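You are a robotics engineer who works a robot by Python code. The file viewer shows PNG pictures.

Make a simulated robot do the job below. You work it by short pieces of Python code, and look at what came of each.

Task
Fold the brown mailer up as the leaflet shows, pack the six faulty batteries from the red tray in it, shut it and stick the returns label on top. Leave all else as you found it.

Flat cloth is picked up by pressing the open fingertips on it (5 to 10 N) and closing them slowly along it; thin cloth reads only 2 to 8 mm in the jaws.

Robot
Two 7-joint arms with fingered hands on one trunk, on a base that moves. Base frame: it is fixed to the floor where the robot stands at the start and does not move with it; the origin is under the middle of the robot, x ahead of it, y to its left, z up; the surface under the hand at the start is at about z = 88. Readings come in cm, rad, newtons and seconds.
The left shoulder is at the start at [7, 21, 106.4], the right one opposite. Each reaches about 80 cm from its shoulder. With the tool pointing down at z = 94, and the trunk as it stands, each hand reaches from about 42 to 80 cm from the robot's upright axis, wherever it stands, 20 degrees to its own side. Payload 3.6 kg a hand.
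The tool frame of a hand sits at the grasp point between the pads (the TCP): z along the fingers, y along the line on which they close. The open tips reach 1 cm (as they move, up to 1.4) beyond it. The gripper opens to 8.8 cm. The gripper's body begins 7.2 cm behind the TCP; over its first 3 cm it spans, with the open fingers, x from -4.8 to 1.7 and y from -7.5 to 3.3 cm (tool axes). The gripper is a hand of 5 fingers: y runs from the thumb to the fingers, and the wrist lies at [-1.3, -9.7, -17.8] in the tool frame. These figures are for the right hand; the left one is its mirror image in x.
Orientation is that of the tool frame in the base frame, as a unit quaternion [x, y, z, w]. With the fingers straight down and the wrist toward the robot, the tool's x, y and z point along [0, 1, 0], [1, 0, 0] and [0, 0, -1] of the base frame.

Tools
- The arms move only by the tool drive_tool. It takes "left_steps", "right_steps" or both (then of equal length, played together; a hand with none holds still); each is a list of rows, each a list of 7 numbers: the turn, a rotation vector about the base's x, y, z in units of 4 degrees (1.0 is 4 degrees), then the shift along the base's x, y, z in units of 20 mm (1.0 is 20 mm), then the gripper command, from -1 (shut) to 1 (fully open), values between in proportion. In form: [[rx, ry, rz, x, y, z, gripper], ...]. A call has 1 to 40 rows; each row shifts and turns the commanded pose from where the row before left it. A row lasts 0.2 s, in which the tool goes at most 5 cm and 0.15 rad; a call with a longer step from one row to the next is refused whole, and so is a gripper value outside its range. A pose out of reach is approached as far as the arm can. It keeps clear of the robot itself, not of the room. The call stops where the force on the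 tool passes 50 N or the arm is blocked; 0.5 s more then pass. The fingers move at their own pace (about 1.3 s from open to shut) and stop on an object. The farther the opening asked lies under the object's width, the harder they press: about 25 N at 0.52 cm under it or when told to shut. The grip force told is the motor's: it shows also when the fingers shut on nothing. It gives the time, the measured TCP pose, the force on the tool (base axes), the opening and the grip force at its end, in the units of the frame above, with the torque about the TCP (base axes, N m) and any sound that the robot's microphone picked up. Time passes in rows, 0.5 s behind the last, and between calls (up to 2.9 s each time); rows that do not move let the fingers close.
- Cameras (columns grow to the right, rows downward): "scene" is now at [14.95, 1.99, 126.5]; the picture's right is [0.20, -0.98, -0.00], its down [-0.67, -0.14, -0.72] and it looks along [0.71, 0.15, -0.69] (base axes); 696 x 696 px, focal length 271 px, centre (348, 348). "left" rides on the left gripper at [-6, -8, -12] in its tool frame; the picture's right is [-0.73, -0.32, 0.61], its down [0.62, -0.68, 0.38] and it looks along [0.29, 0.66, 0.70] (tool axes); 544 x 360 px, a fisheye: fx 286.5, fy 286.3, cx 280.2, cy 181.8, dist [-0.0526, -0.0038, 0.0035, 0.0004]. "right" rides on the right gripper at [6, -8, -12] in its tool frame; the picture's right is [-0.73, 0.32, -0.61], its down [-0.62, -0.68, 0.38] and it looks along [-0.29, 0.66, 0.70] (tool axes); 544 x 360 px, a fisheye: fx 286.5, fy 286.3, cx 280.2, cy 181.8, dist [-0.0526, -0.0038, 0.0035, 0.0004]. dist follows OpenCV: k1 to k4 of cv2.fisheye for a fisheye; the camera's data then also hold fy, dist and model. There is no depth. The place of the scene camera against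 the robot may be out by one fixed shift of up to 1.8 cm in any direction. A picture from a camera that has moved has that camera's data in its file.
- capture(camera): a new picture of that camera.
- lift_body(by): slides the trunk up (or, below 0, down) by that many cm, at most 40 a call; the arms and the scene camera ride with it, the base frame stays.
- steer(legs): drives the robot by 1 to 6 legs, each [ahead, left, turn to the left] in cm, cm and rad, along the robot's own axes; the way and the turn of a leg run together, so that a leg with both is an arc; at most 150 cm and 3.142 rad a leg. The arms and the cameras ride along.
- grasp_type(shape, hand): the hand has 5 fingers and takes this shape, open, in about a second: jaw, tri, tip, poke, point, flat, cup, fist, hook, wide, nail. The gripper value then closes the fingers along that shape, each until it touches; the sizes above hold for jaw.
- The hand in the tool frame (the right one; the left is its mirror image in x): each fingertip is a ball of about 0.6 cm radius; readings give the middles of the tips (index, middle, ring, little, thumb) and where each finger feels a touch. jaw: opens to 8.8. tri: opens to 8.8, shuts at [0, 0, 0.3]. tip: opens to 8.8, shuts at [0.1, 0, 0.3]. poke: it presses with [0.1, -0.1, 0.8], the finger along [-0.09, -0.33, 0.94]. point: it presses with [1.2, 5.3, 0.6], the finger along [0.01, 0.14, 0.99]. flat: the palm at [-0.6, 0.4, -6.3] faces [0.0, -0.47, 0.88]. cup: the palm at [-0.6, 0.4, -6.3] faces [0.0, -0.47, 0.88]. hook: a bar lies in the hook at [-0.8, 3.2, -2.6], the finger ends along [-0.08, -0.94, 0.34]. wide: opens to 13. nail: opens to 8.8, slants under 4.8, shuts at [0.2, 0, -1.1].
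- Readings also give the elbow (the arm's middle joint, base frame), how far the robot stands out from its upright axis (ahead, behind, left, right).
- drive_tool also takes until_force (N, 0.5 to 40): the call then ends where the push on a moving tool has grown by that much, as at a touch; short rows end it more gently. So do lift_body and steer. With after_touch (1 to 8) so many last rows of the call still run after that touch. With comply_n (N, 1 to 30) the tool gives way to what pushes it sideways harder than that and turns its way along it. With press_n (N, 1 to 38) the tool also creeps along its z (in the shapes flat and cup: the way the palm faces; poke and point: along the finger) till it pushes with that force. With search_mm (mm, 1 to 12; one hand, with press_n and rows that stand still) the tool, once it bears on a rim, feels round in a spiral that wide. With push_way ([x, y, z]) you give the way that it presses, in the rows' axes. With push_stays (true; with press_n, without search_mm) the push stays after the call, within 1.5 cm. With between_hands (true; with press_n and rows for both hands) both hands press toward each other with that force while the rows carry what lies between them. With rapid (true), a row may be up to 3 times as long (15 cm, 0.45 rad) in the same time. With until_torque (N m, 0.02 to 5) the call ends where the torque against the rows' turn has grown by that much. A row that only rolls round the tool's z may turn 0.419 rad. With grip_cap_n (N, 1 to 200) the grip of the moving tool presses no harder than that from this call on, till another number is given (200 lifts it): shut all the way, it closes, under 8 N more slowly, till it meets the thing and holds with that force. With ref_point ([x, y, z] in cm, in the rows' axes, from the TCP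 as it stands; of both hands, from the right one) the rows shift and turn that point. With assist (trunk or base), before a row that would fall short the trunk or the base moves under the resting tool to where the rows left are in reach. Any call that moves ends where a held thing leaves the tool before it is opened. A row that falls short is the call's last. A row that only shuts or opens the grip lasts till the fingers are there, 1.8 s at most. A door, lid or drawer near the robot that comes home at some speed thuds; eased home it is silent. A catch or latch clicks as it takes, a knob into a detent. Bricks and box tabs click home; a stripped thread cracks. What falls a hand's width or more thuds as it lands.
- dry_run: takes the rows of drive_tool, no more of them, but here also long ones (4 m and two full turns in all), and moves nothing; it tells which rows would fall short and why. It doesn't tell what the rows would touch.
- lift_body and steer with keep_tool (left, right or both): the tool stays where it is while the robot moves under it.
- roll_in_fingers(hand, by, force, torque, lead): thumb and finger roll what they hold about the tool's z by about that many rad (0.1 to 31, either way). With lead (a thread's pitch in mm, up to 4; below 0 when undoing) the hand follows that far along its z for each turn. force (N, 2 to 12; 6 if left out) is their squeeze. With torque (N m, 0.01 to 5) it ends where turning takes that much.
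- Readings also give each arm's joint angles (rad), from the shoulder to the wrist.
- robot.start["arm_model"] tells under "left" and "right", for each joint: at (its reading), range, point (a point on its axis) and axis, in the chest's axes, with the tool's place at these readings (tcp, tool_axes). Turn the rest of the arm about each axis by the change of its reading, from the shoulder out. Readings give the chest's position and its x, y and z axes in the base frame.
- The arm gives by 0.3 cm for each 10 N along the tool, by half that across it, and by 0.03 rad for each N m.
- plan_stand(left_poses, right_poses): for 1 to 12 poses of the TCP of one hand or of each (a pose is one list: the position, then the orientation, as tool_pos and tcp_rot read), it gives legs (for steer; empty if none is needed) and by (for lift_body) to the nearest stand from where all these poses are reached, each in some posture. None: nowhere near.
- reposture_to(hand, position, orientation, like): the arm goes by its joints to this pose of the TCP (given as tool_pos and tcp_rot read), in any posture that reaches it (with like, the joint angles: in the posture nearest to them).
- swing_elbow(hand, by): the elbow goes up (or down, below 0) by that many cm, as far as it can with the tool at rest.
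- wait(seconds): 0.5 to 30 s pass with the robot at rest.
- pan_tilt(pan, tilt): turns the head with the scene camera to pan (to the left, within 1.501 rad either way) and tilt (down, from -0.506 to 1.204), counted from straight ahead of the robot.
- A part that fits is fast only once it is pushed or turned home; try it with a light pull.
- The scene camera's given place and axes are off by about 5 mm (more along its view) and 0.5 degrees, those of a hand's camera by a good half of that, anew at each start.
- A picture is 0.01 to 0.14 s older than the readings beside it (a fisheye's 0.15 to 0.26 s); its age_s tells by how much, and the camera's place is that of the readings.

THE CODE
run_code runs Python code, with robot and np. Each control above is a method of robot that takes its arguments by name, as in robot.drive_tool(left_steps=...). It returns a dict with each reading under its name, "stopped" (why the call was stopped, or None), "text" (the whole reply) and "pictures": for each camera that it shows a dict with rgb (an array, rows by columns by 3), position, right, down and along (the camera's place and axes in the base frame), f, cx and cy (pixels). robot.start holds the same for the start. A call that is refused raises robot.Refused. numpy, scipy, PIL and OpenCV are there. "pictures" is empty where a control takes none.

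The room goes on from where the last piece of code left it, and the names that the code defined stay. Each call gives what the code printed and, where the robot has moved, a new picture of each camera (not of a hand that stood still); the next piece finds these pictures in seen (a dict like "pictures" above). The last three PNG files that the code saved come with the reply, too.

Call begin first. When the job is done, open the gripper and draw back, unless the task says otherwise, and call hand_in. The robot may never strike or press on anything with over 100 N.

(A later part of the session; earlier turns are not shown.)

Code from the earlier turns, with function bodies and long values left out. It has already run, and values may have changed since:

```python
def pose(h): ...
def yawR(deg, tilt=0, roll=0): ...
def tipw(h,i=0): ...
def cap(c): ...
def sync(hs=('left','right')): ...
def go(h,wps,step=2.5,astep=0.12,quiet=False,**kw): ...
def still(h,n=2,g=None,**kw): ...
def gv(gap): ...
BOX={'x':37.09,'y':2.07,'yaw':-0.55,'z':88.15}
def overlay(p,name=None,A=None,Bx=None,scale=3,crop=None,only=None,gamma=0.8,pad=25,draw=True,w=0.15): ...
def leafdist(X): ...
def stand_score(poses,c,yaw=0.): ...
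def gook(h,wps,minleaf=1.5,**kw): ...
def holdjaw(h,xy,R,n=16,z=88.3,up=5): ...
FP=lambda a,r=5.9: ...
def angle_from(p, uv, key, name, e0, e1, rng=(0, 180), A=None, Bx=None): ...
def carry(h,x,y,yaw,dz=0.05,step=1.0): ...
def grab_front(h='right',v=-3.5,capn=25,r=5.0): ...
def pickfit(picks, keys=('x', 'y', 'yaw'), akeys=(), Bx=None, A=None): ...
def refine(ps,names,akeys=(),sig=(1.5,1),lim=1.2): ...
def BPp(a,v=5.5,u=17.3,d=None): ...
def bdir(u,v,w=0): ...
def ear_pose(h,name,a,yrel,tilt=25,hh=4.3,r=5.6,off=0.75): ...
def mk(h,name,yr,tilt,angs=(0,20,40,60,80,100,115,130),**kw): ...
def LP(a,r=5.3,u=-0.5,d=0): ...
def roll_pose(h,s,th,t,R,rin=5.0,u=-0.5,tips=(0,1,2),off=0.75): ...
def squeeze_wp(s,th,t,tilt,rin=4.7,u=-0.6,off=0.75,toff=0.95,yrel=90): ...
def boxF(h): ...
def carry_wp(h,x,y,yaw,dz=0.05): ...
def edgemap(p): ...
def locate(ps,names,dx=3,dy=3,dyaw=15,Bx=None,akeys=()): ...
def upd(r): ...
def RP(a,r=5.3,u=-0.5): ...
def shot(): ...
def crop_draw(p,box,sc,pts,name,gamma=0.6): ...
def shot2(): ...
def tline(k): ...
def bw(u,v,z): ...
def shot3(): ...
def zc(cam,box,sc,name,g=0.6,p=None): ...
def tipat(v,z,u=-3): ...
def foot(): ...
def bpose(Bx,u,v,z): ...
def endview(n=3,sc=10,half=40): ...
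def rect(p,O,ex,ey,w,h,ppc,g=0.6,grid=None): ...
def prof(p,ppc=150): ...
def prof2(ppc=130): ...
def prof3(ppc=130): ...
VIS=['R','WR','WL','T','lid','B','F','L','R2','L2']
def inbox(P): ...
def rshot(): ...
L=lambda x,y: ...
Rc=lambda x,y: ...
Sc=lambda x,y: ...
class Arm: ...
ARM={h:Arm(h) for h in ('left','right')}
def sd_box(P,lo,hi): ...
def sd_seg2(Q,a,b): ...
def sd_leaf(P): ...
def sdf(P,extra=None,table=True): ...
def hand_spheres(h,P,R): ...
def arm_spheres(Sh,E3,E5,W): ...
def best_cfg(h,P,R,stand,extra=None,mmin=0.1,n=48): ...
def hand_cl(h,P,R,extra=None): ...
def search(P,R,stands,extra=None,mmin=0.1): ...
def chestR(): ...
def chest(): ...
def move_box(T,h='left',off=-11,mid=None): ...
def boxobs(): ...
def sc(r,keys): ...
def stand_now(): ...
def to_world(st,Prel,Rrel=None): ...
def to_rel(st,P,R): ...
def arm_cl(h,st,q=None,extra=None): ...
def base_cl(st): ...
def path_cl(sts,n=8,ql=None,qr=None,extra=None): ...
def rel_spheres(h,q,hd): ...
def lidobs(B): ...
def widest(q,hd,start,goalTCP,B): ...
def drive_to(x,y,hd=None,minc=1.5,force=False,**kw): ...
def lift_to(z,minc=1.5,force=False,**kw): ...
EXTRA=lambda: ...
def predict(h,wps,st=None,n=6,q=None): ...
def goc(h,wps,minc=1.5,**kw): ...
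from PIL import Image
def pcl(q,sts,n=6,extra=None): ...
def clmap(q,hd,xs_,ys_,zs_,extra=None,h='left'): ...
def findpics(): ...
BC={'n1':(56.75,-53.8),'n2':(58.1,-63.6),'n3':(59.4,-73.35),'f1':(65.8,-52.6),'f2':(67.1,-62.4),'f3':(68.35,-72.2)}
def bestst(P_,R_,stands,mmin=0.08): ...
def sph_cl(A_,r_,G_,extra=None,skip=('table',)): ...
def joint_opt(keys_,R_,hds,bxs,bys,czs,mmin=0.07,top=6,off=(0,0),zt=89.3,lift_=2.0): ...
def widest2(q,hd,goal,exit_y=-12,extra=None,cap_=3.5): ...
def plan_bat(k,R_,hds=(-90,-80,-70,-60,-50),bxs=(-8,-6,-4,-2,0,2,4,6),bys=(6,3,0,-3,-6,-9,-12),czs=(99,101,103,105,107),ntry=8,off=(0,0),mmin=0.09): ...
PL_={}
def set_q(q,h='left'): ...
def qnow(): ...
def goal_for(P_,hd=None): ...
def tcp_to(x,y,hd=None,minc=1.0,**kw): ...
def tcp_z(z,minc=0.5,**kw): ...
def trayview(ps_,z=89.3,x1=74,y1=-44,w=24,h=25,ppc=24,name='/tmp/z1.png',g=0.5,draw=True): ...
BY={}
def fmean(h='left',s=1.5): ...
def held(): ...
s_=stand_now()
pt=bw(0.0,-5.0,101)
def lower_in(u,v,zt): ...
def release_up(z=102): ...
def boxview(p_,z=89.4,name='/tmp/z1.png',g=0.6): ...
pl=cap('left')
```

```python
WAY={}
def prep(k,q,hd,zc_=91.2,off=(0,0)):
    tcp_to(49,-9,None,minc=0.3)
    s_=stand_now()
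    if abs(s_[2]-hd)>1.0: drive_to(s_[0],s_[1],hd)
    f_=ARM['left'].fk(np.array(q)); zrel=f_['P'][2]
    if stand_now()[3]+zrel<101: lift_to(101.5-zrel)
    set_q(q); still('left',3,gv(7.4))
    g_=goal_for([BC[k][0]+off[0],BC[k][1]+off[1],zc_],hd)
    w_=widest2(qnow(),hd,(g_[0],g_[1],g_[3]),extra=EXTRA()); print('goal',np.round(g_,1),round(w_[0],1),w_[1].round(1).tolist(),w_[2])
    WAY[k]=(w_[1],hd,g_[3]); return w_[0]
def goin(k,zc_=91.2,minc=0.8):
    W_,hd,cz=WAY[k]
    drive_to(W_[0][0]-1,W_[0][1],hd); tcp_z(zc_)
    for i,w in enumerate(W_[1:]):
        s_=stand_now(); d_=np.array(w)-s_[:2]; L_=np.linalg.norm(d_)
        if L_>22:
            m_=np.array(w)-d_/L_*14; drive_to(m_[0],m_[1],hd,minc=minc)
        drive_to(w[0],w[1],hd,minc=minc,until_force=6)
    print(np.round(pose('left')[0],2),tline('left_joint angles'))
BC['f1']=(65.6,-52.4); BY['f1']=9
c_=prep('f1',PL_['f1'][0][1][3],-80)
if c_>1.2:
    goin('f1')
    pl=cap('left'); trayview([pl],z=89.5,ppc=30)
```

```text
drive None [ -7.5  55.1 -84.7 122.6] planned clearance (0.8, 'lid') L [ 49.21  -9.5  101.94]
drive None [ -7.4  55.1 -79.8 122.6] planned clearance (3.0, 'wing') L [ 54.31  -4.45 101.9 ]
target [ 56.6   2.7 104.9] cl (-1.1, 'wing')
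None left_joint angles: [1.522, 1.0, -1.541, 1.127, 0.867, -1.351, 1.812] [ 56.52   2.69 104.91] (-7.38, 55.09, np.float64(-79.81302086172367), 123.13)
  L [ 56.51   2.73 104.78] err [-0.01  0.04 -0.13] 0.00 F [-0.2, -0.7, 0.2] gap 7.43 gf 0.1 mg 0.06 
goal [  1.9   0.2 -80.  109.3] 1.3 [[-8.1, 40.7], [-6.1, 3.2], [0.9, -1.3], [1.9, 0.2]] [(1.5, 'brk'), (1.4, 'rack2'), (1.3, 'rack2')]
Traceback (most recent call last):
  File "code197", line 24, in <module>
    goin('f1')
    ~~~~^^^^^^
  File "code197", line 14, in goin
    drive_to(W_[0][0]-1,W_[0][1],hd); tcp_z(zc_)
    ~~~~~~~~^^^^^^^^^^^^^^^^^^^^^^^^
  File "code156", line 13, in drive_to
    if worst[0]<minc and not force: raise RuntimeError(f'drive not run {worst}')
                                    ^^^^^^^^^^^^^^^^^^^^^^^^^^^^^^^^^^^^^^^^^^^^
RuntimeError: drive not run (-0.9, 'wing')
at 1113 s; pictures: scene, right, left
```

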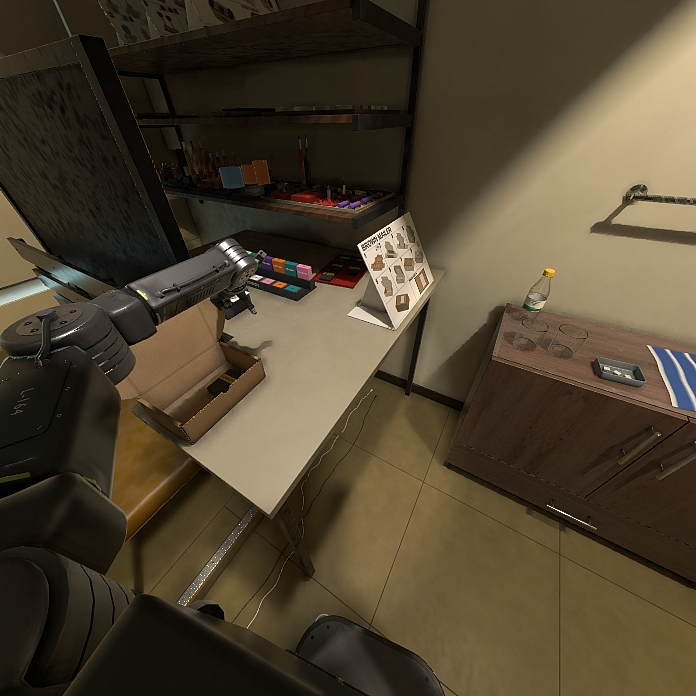

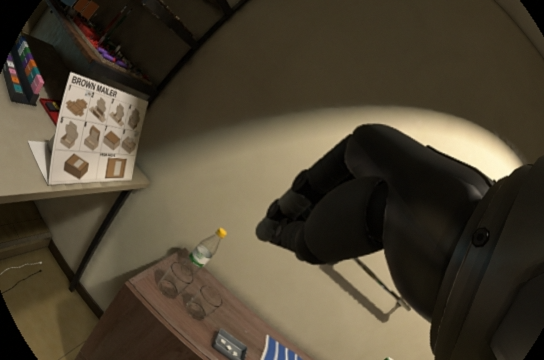

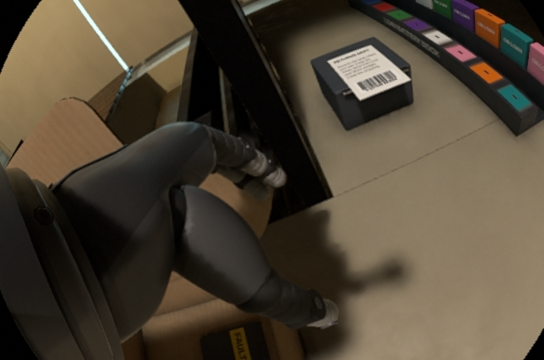

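```python
pLab3=cap('left')
s_=stand_now(); drive_to(s_[0]-6,s_[1],None,force=True)
ps=cap('scene'); pl=cap('left'); B_old=dict(BOX)
locate([ps,pl],VIS,dx=1.5,dy=1.5,dyaw=5); print(B_old,BOX)
overlay(ps,'/tmp/z1.png',scale=4)
_set_q=set_q
def set_q(q,h='left',minc=2.5):
    c_=arm_cl(h,stand_now(),np.array(q),EXTRA())
    if c_[0]<minc: raise RuntimeError(f'posture not taken {c_}')
    _set_q(q,h)
```

```text
drive None [-13.3  54.6 -79.8 122.8] planned clearance (-0.6, 'wing') L [ 50.82   2.56 104.84]
grid (np.float32(0.513799), {'x': 53.87, 'y': 20.4, 'yaw': 0.6499999999999999})
fit {'x': 53.97, 'y': 20.32, 'yaw': 0.2} {} 1.524
{'x': 53.87, 'y': 20.4, 'yaw': 1.15, 'z': 88.15} {'x': 53.97, 'y': 20.32, 'yaw': 0.2, 'z': 88.15}
/tmp/z1.png crop (33, 245, 274, 457) scale 4
at 1115 s; pictures: scene, right, left, z1.png
```

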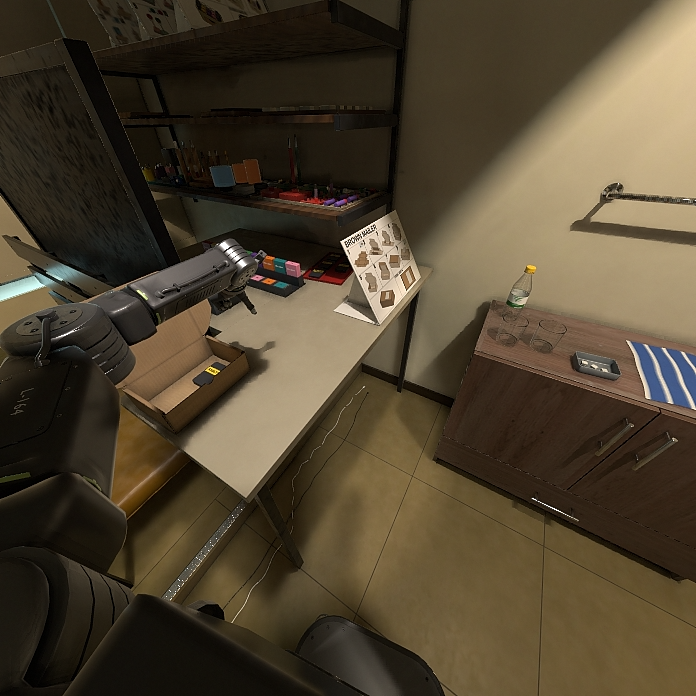

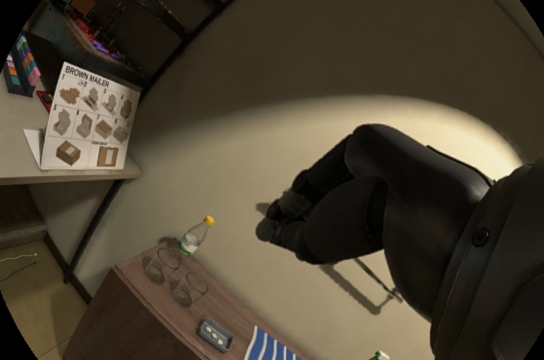

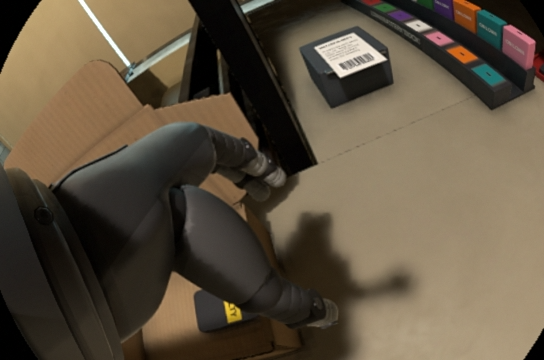

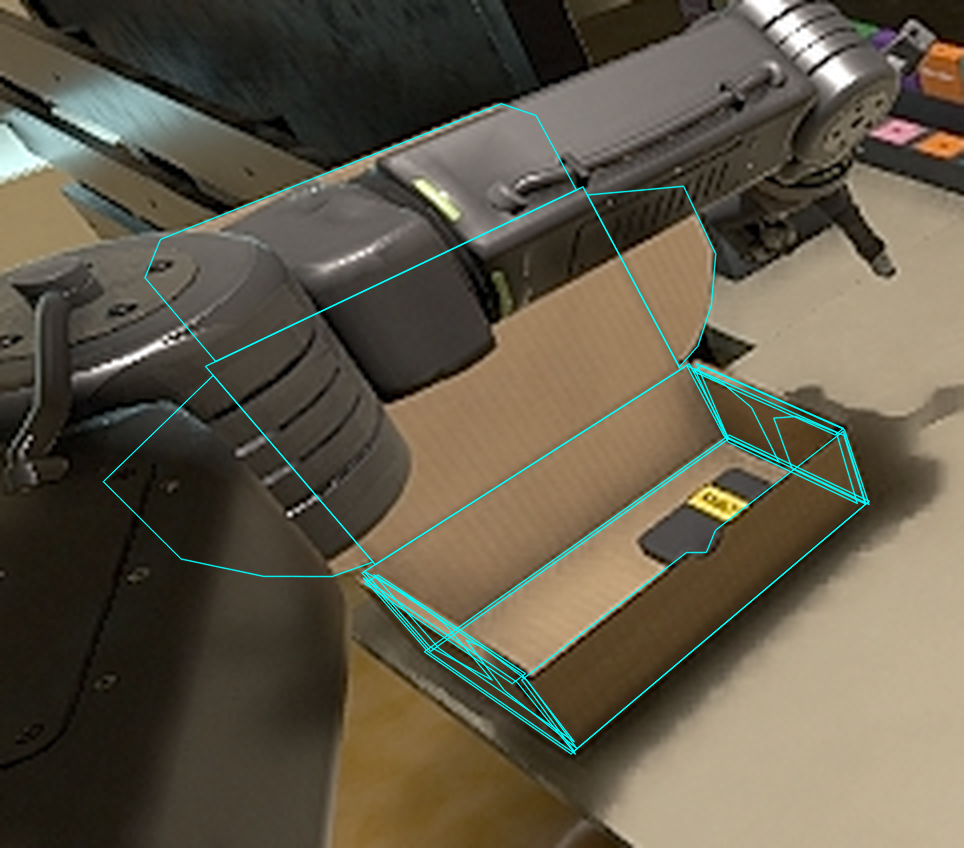

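```python
BOX.update(x=53.9,y=20.35,yaw=0.8)
goin('f1')
pl=cap('left'); trayview([pl],z=89.5,ppc=30)
print([np.round(tipw('left',i),2) for i in (0,1,4)])
```

```text
drive None [ -9.   40.9 -79.9 122.7] planned clearance (3.7, 'wing') L [ 54.77 -11.4  104.72]
lift None [ -9.   40.9 -79.9 109.3] (6.3, 'box') L [ 54.69 -11.26  91.46]
drive None [ -7.6  17.3 -79.8 109.3] planned clearance (3.2, 'rack') L [ 56.61 -34.86  91.41]
drive None [ -5.5   3.  -79.8 109.2] planned clearance (1.6, 'brk') L [ 58.12 -49.19  91.33]
drive None [  0.6  -1.2 -80.  109.4] planned clearance (1.2, 'rack2') L [ 64.46 -53.58  91.24]
drive None [  1.5   0.2 -79.8 109.4] planned clearance (1.4, 'rack2') L [ 65.69 -51.85  91.23]
[ 65.69 -51.85  91.23] left_joint angles: [1.529, 0.998, -1.543, 1.124, 0.871, -1.354, 1.806]
[array([ 70.  , -52.07,  91.2 ]), array([ 69.89, -50.85,  90.69]), array([ 61.34, -52.37,  90.86])]
at 1129 s; pictures: scene, right, left, z1.png
```

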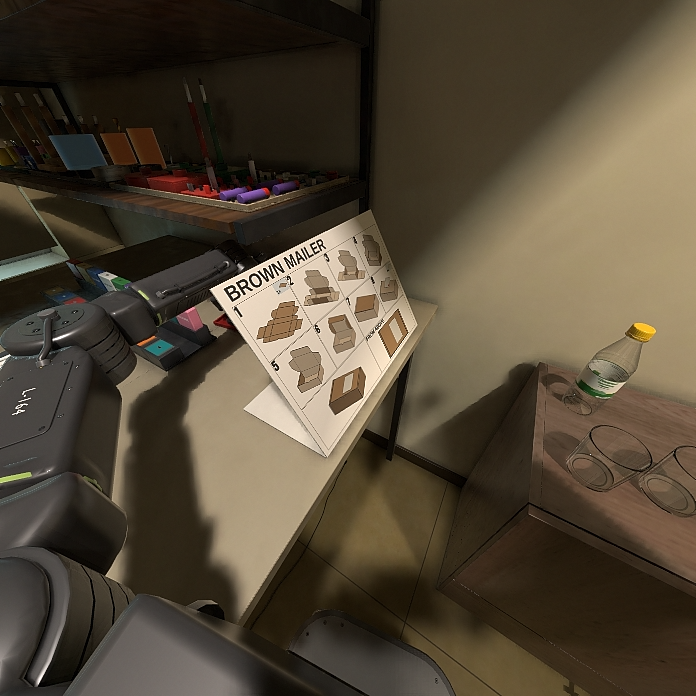

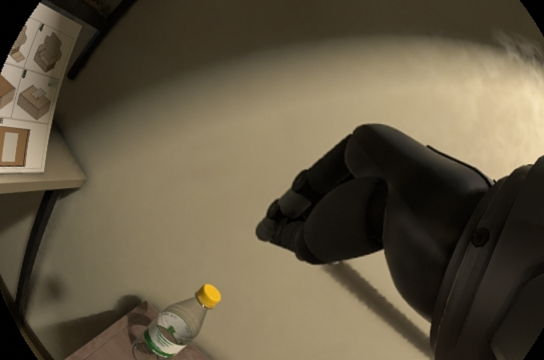

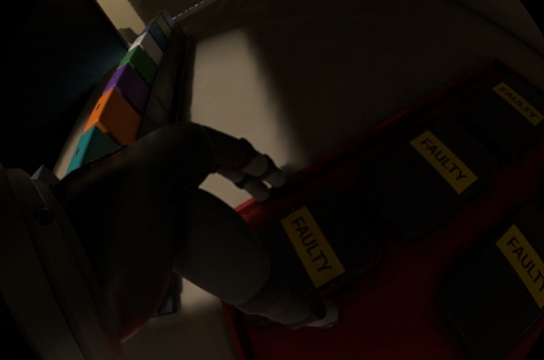

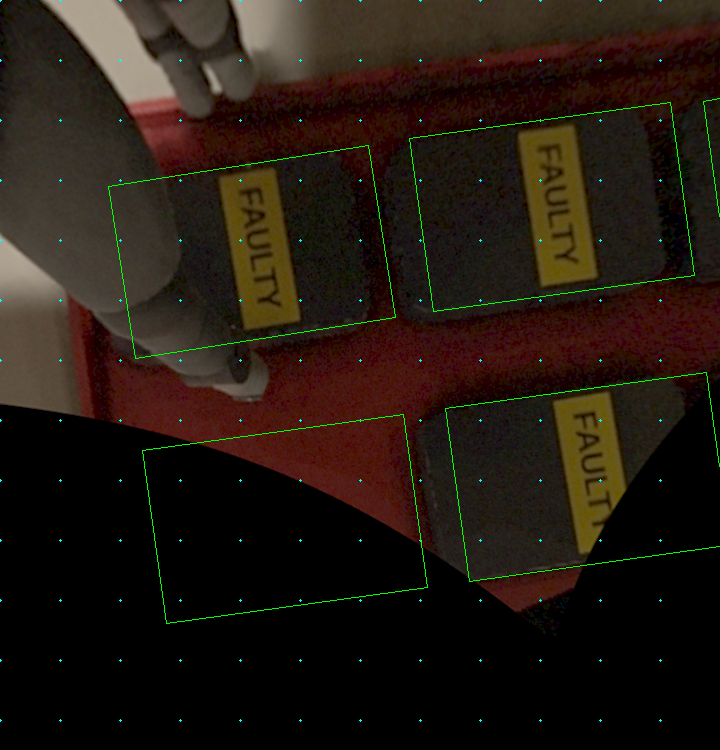

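```python
def grab(c_,gap=6.8,zmin=89.1,yaw=None,roll=None):
    P_,R_=pose('left')
    if yaw is not None: R_=yawR(yaw,0,roll)
    go('left',[(np.array([*c_,P_[2]]),R_,gv(gap))],step=0.6); still('left',2)
    print([np.round(tipw('left',i),2) for i in (0,1,4)])
    go('left',[(np.array([*c_,zmin]),R_,gv(gap))],step=0.25,until_force=3,quiet=True)
    print(np.round(pose('left')[0],2),[np.round(tipw('left',i),2) for i in (0,1,4)])
    z_=pose('left')[0][2]
    if z_>90.1: print('too high, not closing'); return False
    still('left',8,-1,grip_cap_n=14)
    r=robot.lift_body(by=1.75,until_force=6); upd(r); sync(); print(r['stopped'],pose('left')[0])
    print(fmean(),held()); 
    pl=cap('left'); zc('left',(136,100,444,360),3,'/tmp/z2.png',p=pl,g=0.4)
    return True
grab((65.5,-51.9),yaw=7,roll=-17)
```

```text
L [ 65.45 -52.04  91.32] err [-0.05 -0.14  0.09] 0.01 F [0.6, -0.2, 0.0] gap 6.78 gf 0.1 mg 0.05 
  L [ 65.46 -52.02  91.32] err [-0.04 -0.12  0.09] 0.01 F [0.5, 0.1, -0.4] gap 6.71 gf 0.1 mg 0.04 
[array([ 69.59, -52.25,  91.31]), array([ 69.32, -51.05,  90.79]), array([ 61.38, -52.58,  91.09])]
  EXTRA {'stopped in row 9 (left hand)': "the force on the tool changed by as much as was asked; the commanded pose now lies on the row's line, as far along as the tool got"}
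STOPPED: stopped in row 9 (left hand): the force on the tool changed by as much as was asked; the commanded pose now lies on the row's line, as far along as the tool got
  L [ 65.53 -52.12  89.71] err [0. 0. 0.] 0.00 F [0.0, -0.2, 0.3] gap 6.64 gf 0.0 mg 0.07 ('touch', [None, [1.03, 4.04, 1.04], None, None, None])
[ 65.53 -52.12  89.71] [array([ 69.66, -52.36,  89.71]), array([ 69.46, -50.99,  89.32]), array([ 61.45, -52.67,  89.47])]
  L [ 65.52 -52.09  89.74] err [-0.01  0.03  0.03] 0.00 F [0.5, -0.7, 1.3] gap 5.04 gf 14.0 mg 0.07 ('touch', [[-0.63, 2.88, 0.32], [0.81, 2.84, 0.4], None, None, [-0.01, -2.82, 0.19]])
None [ 65.37 -52.1   91.41]
(array([-0.4,  0. , -0.6]), array([ 0.02,  0.  , -0.02])) 5.04
at 1139 s; pictures: scene, right, left, z2.png
```

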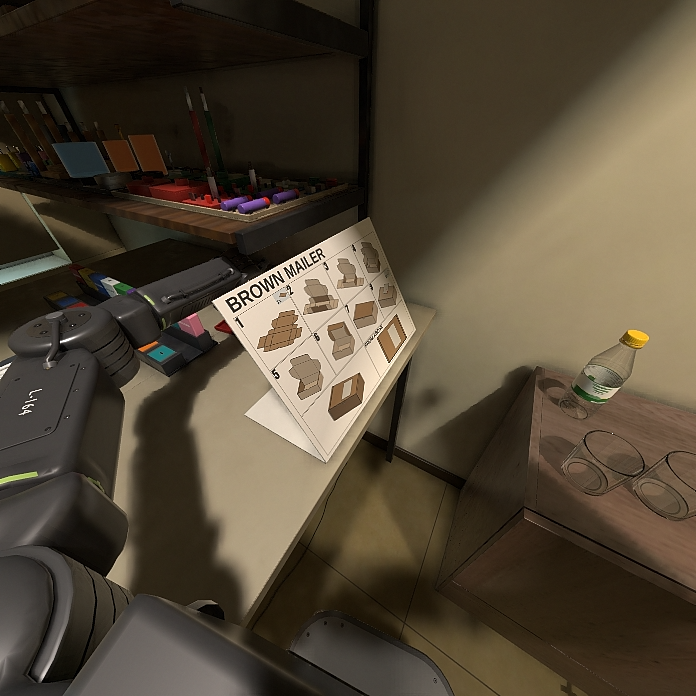

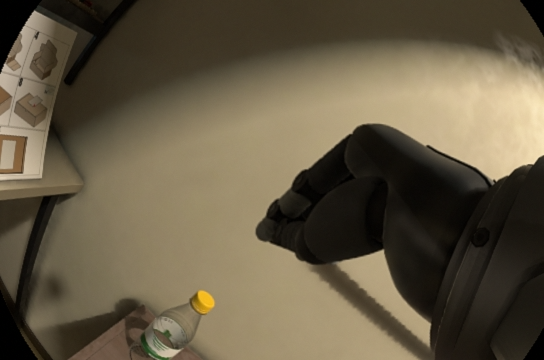

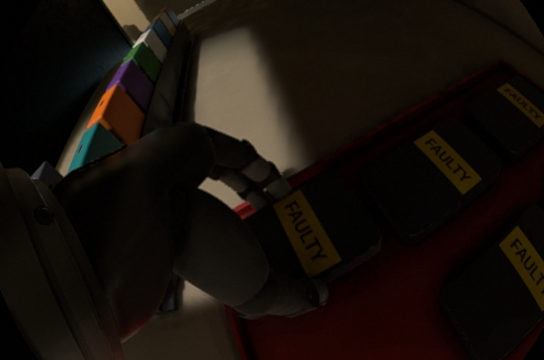

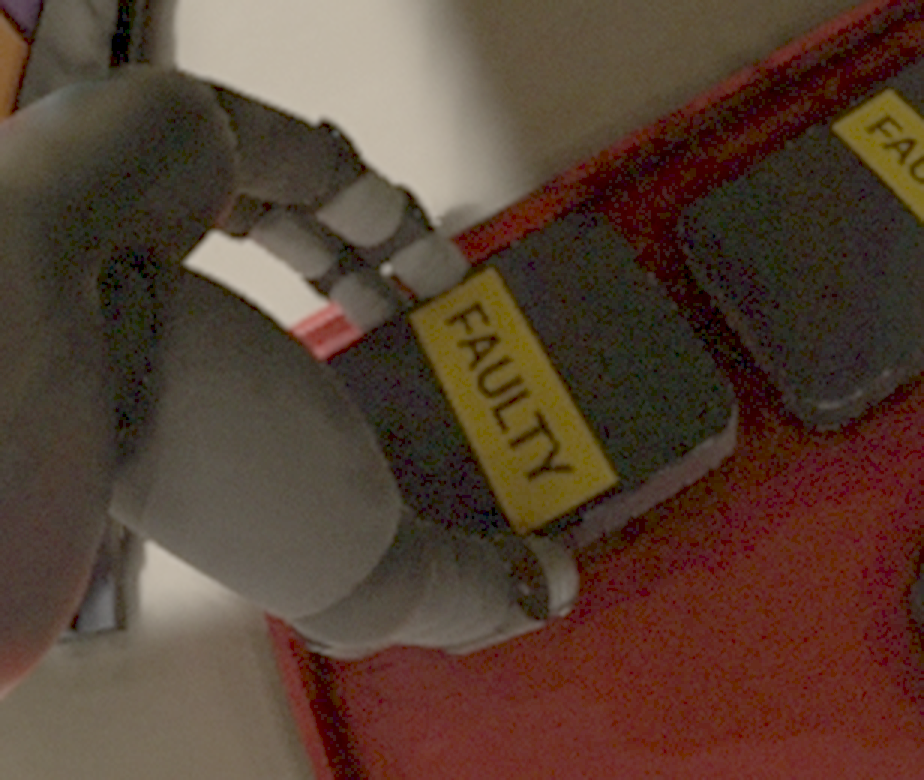

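```python
def goout(k,minc=0.5):
    W_,hd,cz=WAY[k]
    for w in W_[::-1][1:]:
        s_=stand_now()
        if np.linalg.norm(np.array(w)-s_[:2])<2.5: continue
        drive_to(w[0],w[1],hd,minc=minc); 
        assert held()>4.0,'lost'
def over_box(u,v,dyaw):
    P_=pose('left')[0]
    if P_[0]>52: tcp_to(51.5,P_[1])
    tcp_z(101)
    s_=stand_now(); 
    if abs(dyaw)>1: drive_to(s_[0],s_[1],s_[2]+dyaw)
    pt=bw(u-0.3,v,101); print(arm_cl('left',goal_for(pt),None,EXTRA()))
    tcp_to(pt[0],pt[1],None,minc=0.3); print(held(),inbox(pose('left')[0]))
    pl=cap('left'); overlay(pl,'/tmp/z1.png',scale=2)
goout('f1')
over_box(0.2,4.2,-8)
```

```text
drive None [ -5.8   3.3 -79.7 110.9] planned clearance (0.8, 'rack2') L [ 57.86 -49.12  91.42]
drive None [ -8.1  40.1 -80.  111. ] planned clearance (1.4, 'rack2') L [ 55.43 -12.21  91.21]
drive None [-12.   40.2 -80.  110.9] planned clearance (6.7, 'base') L [ 51.6  -12.07  91.28]
lift None [-12.   40.2 -80.  120.5] (9.5, 'box') L [ 51.53 -12.21 100.99]
drive None [-12.   40.6 -87.8 120.5] planned clearance (4.8, 'leaf') L [ 43.7  -20.48 101.04]
(0.7, 'lid')
drive None [ -1.5  85.6 -88.2 120.5] planned clearance (0.7, 'lid') L [ 53.83  24.33 100.89]
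5.04 [ -0.01   3.98 100.89]
/tmp/z1.png crop (0, 0, 544, 360) scale 2
at 1151 s; pictures: scene, right, left, z1.png
```

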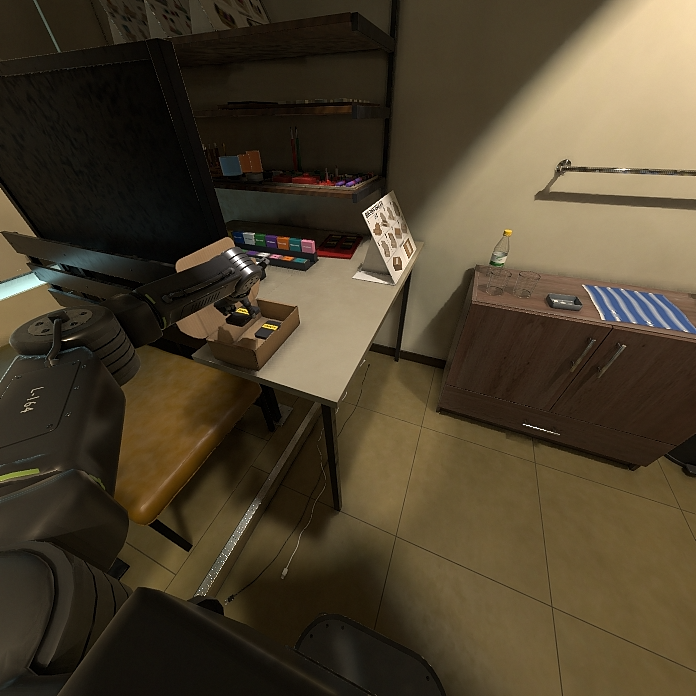

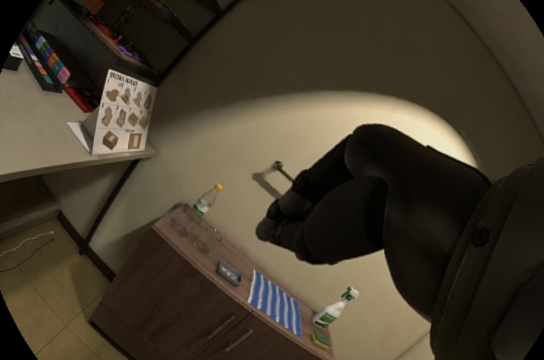

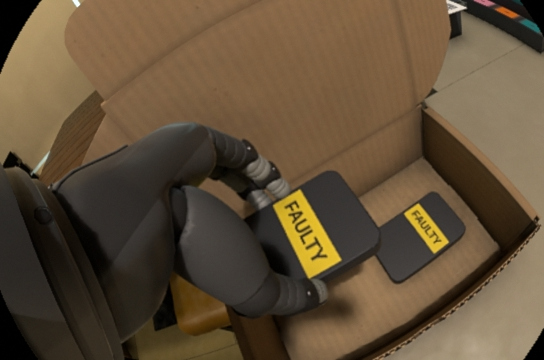

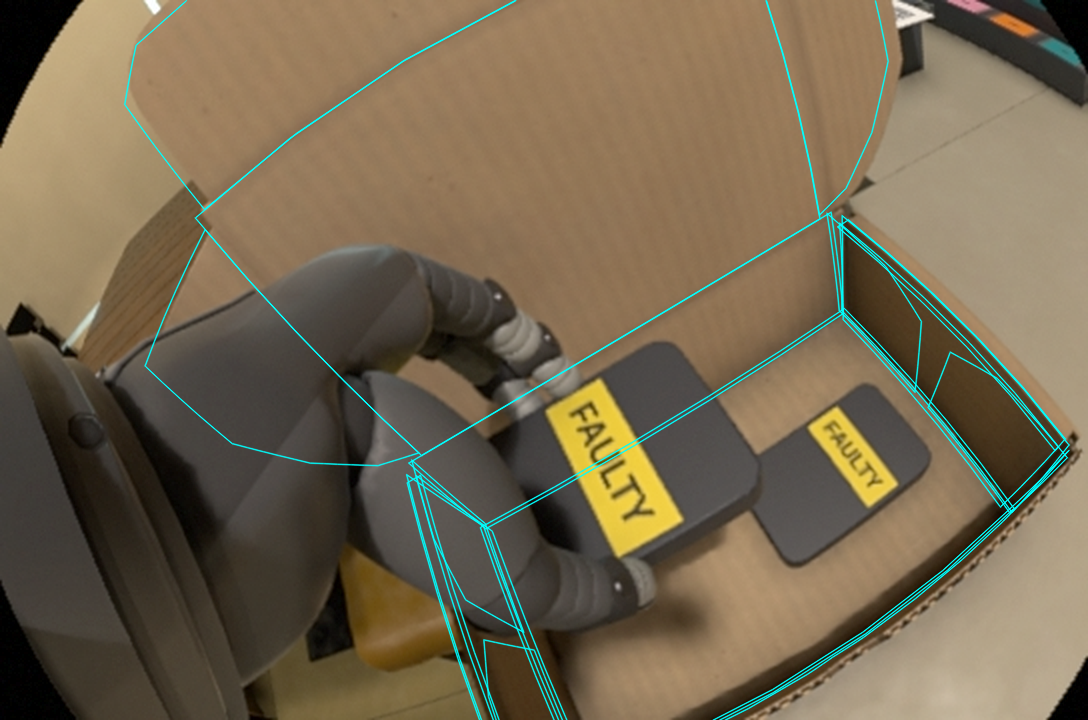

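```python
lower_in(0.2,4.4,89.6)
pl=cap('left'); boxview(pl)
```

```text
L [ 53.98  24.96 101.  ] err [-0.06  0.21  0.11] 0.00 F [-0.2, 0.9, -1.9] gap 5.04 gf 13.9 mg 0.07 ('touch', [[-0.66, 2.85, 0.3], [0.77, 2.69, 0.29], None, None, [-0.07, -2.81, 0.25]])
None [ 0.24  4.68 91.51] left_wrist_force: [-0.4, -0.1, -1.2]
  EXTRA {'stopped in row 11 (left hand)': "the force on the tool changed by as much as was asked; the commanded pose now lies on the row's line, as far along as the tool got"}
STOPPED: stopped in row 11 (left hand): the force on the tool changed by as much as was asked; the commanded pose now lies on the row's line, as far along as the tool got
  L [54.11 24.69 89.52] err [0. 0. 0.] 0.00 F [-0.1, -0.2, 0.3] gap 5.04 gf 14.0 mg 0.11 ('touch', [[-0.76, 2.84, 0.34], [0.8, 2.73, 0.31], None, None, [-0.07, -2.84, 0.3]])
[ 0.27  4.34 89.52]
at 1161 s; pictures: scene, right, left, z1.png
```

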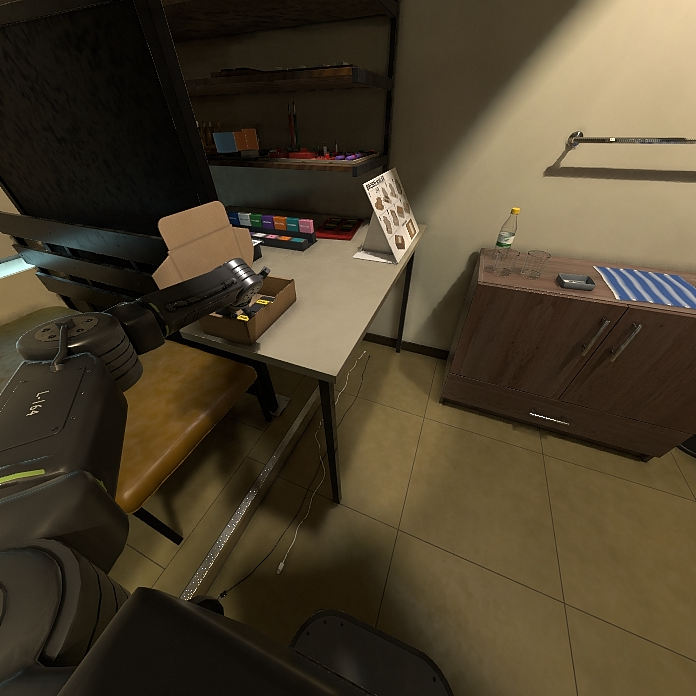

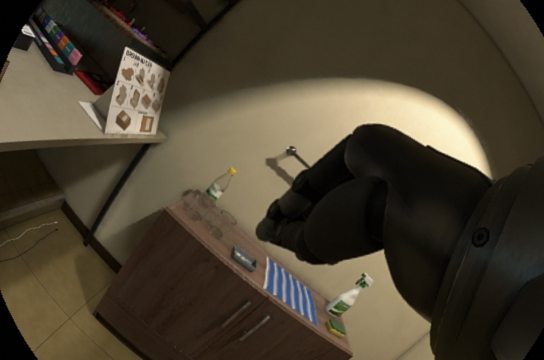

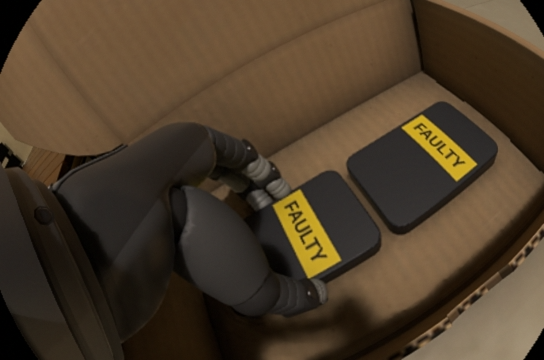

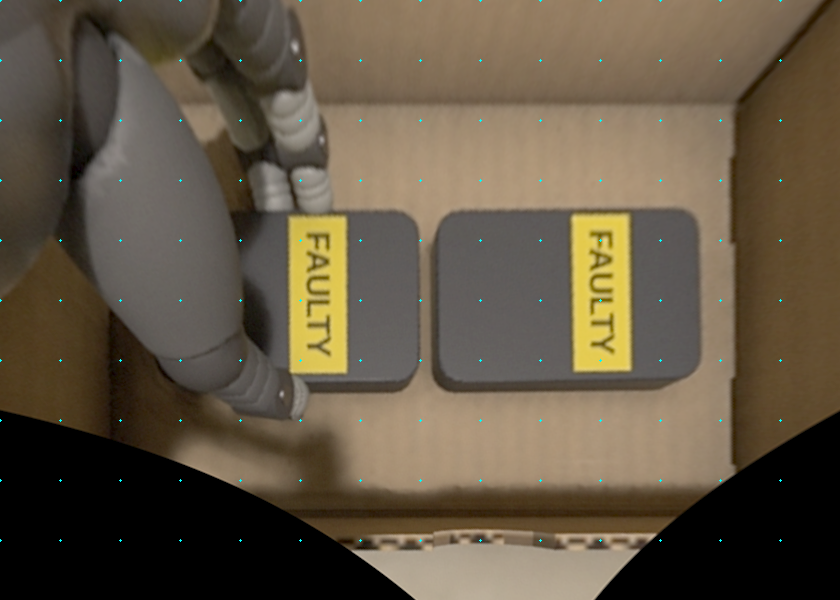

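```python
release_up()
BC.update(f2=(67.0,-61.7),n2=(57.95,-62.9),n3=(59.3,-72.6),f3=(68.25,-71.5))
for k,yw_,ro_ in (('f2',6,-17),('n2',3,-21),('n3',0,-27),('f3',0,-27)):
    PL_[k]=plan_bat(k,yawR(yw_,0,ro_),hds=(-90,-80,-70),ntry=10,czs=(99,101,103,105,107,109))
```

```text
L [54.1  24.69 89.53] err [-0.01  0.    0.01] 0.00 F [0.4, 0.2, -0.3] gap 6.46 gf 0.1 mg 0.11 
None [  0.16   4.37 101.92]
f2 1.9 (2, -3, -90, 109) [ 1.3   0.97 -1.11  0.77  0.67 -1.3   1.6 ] mg 0.12 base 4.6 [[-10.0, 48.0], [-8.0, 10.5], [2.0, -3.0]] [(1.9, 'brk'), (1.9, 'brk')]
f2 1.9 (4, -3, -80, 107) [ 1.39  0.61 -0.99  0.56  0.49 -1.32  1.52] mg 0.1 base 3.5 [[-8.0, 48.0], [-6.0, 10.5], [4.0, -3.0]] [(1.9, 'brk'), (1.9, 'brk')]
n2 2.3 (-2, -3, -80, 109) [ 1.28  0.68 -0.99  0.8   0.5  -1.32  1.65] mg 0.09 base 9.1 [[-8.0, 48.0], [-2.0, -3.0]] [(2.3, 'brk')]
n2 2.3 (2, 0, -80, 109) [ 1.33  0.55 -1.05  0.7   0.48 -1.32  1.7 ] mg 0.09 base 4.5 [[-6.0, 51.0], [2.0, 0.0]] [(2.3, 'brk')]
n3 2.1 (4, -12, -80, 99) [ 1.8   0.8  -1.8   1.09  1.02 -1.27  1.94] mg 0.14 base 3.5 [[-7.0, 49.5], [4.0, -12.0]] [(2.1, 'leaf')]
n3 2.0 (4, -9, -80, 101) [ 1.57  0.67 -1.41  0.86  0.79 -1.3   1.8 ] mg 0.12 base 3.5 [[-9.0, 52.5], [4.0, -9.0]] [(2.0, 'box')]
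f3 3.0 (6, -6, -90, 99) [ 1.54  0.82 -1.12  0.57  0.66 -1.2   1.48] mg 0.21 base 3.5 [[-9.0, 54.0], [-7.0, 18.0], [6.0, -6.0]] [(3.4, 'leaf'), (3.0, 'leaf')]
f3 2.8 (6, -9, -90, 99) [ 1.53  1.01 -1.26  0.89  0.77 -1.27  1.62] mg 0.14 base 3.5 [[-13.0, 51.0], [-12.0, 31.5], [-8.0, 22.5], [-6.0, 12.0], [6.0, -9.0]] [(3.9, 'box'), (3.0, 'leaf'), (3.2, 'rack2'), (2.8, 'leaf')]
at 1171 s; pictures: scene, right, left
```

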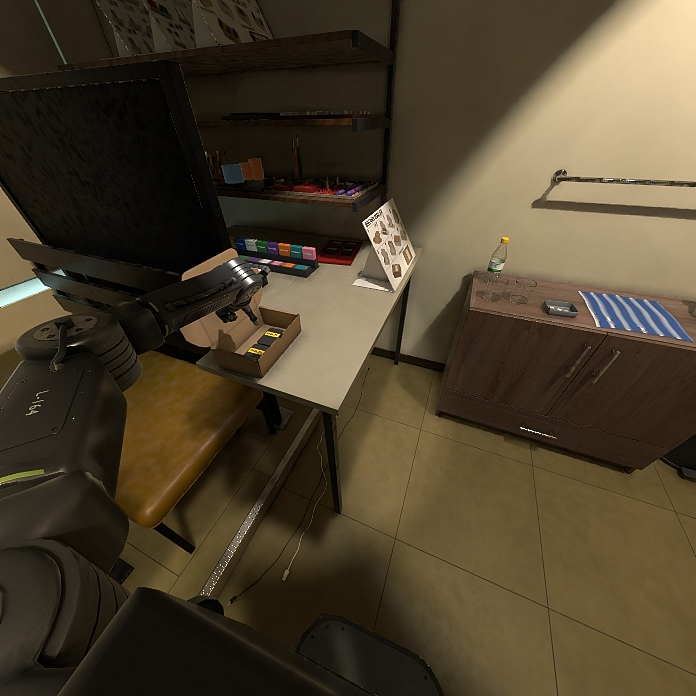

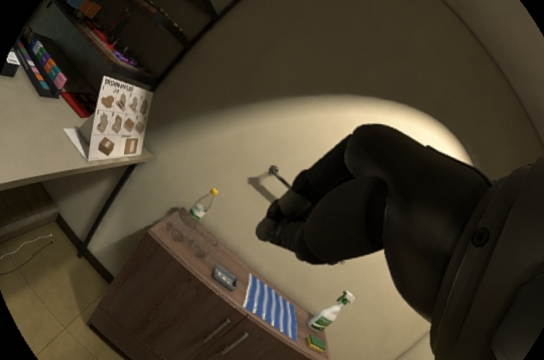

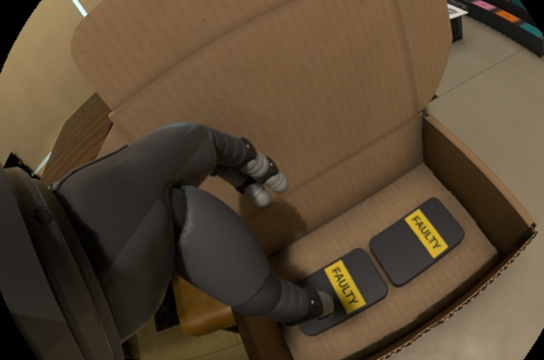

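```python
def prep(k,q,hd,zc_=91.2,off=(0,0)):
    P_=pose('left')[0]
    tcp_to(P_[0]-4,P_[1],None,minc=0.3)
    s_=stand_now()
    tcp_to(42,0,None,minc=0.3)
    s_=stand_now()
    if abs(s_[2]-hd)>1.0: drive_to(s_[0],s_[1],hd)
    f_=ARM['left'].fk(np.array(q)); zrel=f_['P'][2]
    if stand_now()[3]+zrel<103: lift_to(103.5-zrel)
    set_q(q); still('left',3,gv(7.0))
    g_=goal_for([BC[k][0]+off[0],BC[k][1]+off[1],zc_],hd)
    w_=widest2(qnow(),hd,(g_[0],g_[1],g_[3]),extra=EXTRA()); print('goal',np.round(g_,1),round(w_[0],1),w_[1].round(1).tolist(),w_[2])
    WAY[k]=(w_[1],hd,g_[3]); return w_[0]
c_=prep('f2',PL_['f2'][0][1][3],-90)
if c_>1.2:
    goin('f2')
    pl=cap('left'); trayview([pl],z=89.5,ppc=26,x1=76,y1=-52,w=28,h=26)
    print([np.round(tipw('left',i),2) for i in (0,1,4)])
```

```text
drive None [ -5.6  85.6 -88.2 123.6] planned clearance (0.8, 'lid') L [ 49.64  24.69 102.09]
drive None [-13.4  60.5 -88.4 123.7] planned clearance (5.3, 'lid') L [ 42.26   0.01 102.13]
drive None [-12.8  60.7 -90.2 123.6] planned clearance (8.4, 'box') L [ 40.38  -1.65 102.02]
target [ 52.    1.8 103.9] cl (3.5, 'wing')
None left_joint angles: [1.314, 0.988, -1.126, 0.784, 0.689, -1.295, 1.595] [ 51.94   1.72 103.86] (-12.82, 60.69, np.float64(-90.18355695359158), 123.3)
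  L [ 51.96   1.72 103.86] err [0.02 0.   0.  ] 0.00 F [0.1, 0.1, -0.2] gap 7.0 gf 0.1 mg 0.12 
goal [  2.   -2.9 -90.  110.6] 1.6 [[-10.0, 48.1], [-8.0, 10.6], [2.0, -2.9]] [(1.6, 'brk'), (1.6, 'brk')]
drive None [-11.7  48.4 -90.  123.4] planned clearance (3.0, 'wing') L [ 53.62 -10.97 103.89]
lift None [-11.7  48.4 -90.  110.6] (7.5, 'box') L [ 53.69 -10.8   91.34]
drive None [ -9.4  24.4 -89.8 110.6] planned clearance (4.0, 'rack') L [ 56.06 -34.77  91.3 ]
drive None [ -7.7  10.3 -90.  110.6] planned clearance (1.5, 'brk') L [ 57.42 -48.58  91.38]
drive None [  1.9  -2.8 -89.9 110.5] planned clearance (1.7, 'brk') L [ 67.07 -61.92  91.31]
[ 67.07 -61.92  91.31] left_joint angles: [1.321, 0.988, -1.133, 0.785, 0.691, -1.297, 1.597]
[array([ 71.16, -62.37,  91.19]), array([ 71.06, -60.85,  90.8 ]), array([ 62.92, -62.5 ,  91.08])]
at 1193 s; pictures: scene, right, left, z1.png
```

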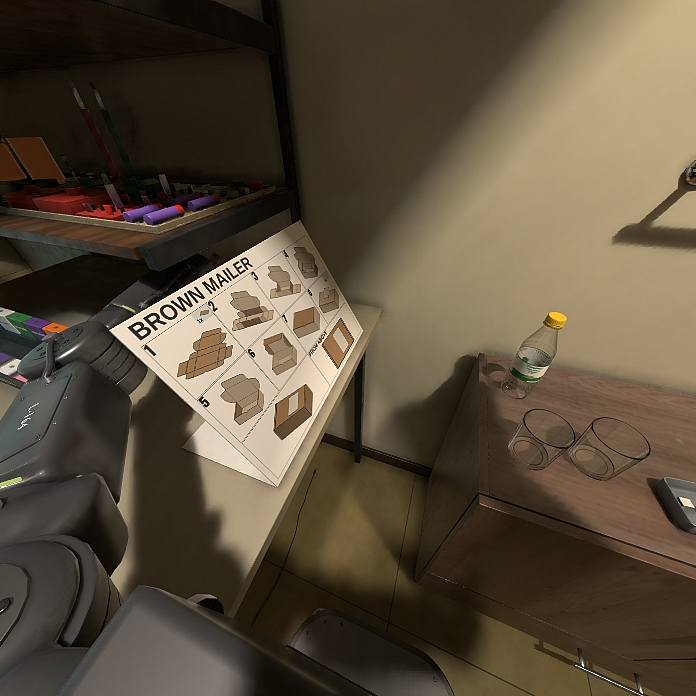

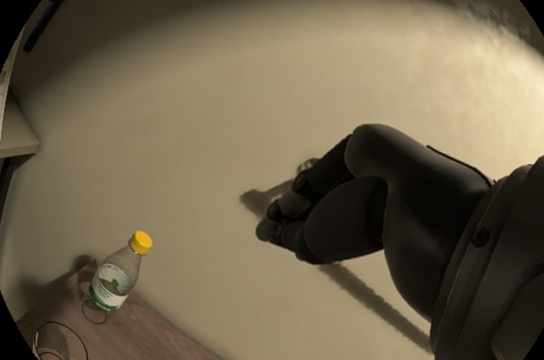

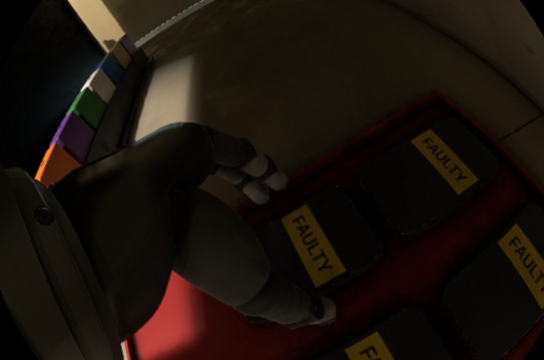

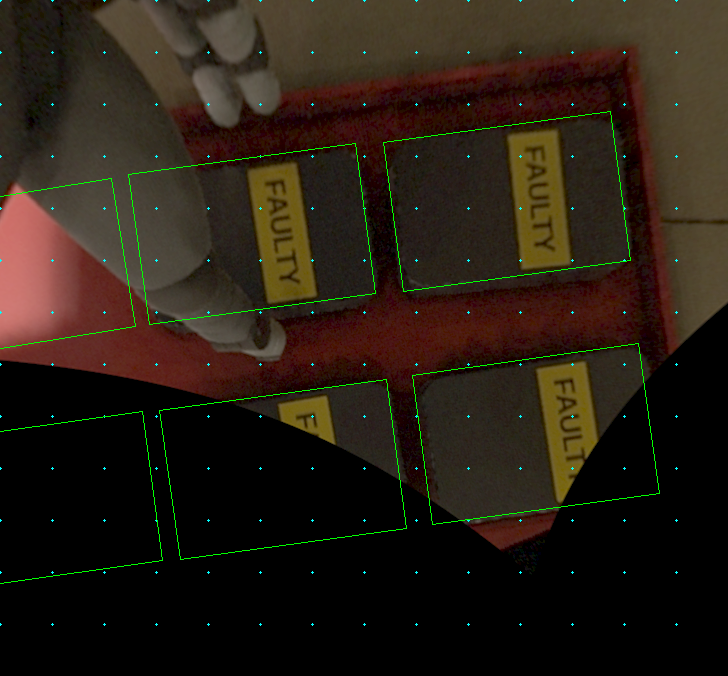

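```python
ok_=grab((66.85,-61.9),yaw=7,roll=-17)
```

```text
L [ 66.78 -62.02  91.34] err [-0.07 -0.12  0.03] 0.00 F [0.7, -0.5, 0.2] gap 6.82 gf 0.1 mg 0.10 
  L [ 66.77 -62.03  91.34] err [-0.08 -0.13  0.03] 0.00 F [0.4, -0.8, 0.4] gap 6.85 gf 0.0 mg 0.10 
[array([ 70.87, -62.38,  91.22]), array([ 70.66, -60.85,  90.82]), array([ 62.76, -62.57,  91.07])]
  EXTRA {'stopped in row 9 (left hand)': "the force on the tool changed by as much as was asked; the commanded pose now lies on the row's line, as far along as the tool got"}
STOPPED: stopped in row 9 (left hand): the force on the tool changed by as much as was asked; the commanded pose now lies on the row's line, as far along as the tool got
  L [ 66.62 -61.96  89.7 ] err [0. 0. 0.] 0.00 F [-0.2, 0.1, -0.4] gap 6.88 gf 0.0 mg 0.12 ('touch', [None, [1.16, 4.06, 1.04], None, None, None])
[ 66.62 -61.96  89.7 ] [array([ 70.72, -62.3 ,  89.59]), array([ 70.52, -60.93,  89.21]), array([ 62.62, -62.51,  89.43])]
  L [ 66.62 -61.98  89.68] err [ 0.   -0.02 -0.02] 0.00 F [-1.8, -0.3, 0.6] gap 5.06 gf 13.4 mg 0.12 ('touch', [[-0.7, 2.73, 0.23], [0.7, 2.83, 0.38], None, None, [0.0, -2.89, 0.28]])
None [ 66.77 -61.95  91.3 ]
(array([-0.1, -0.5, -0.8]), array([ 0.02,  0.  , -0.02])) 5.06
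at 1202 s; pictures: scene, right, left, z2.png
```

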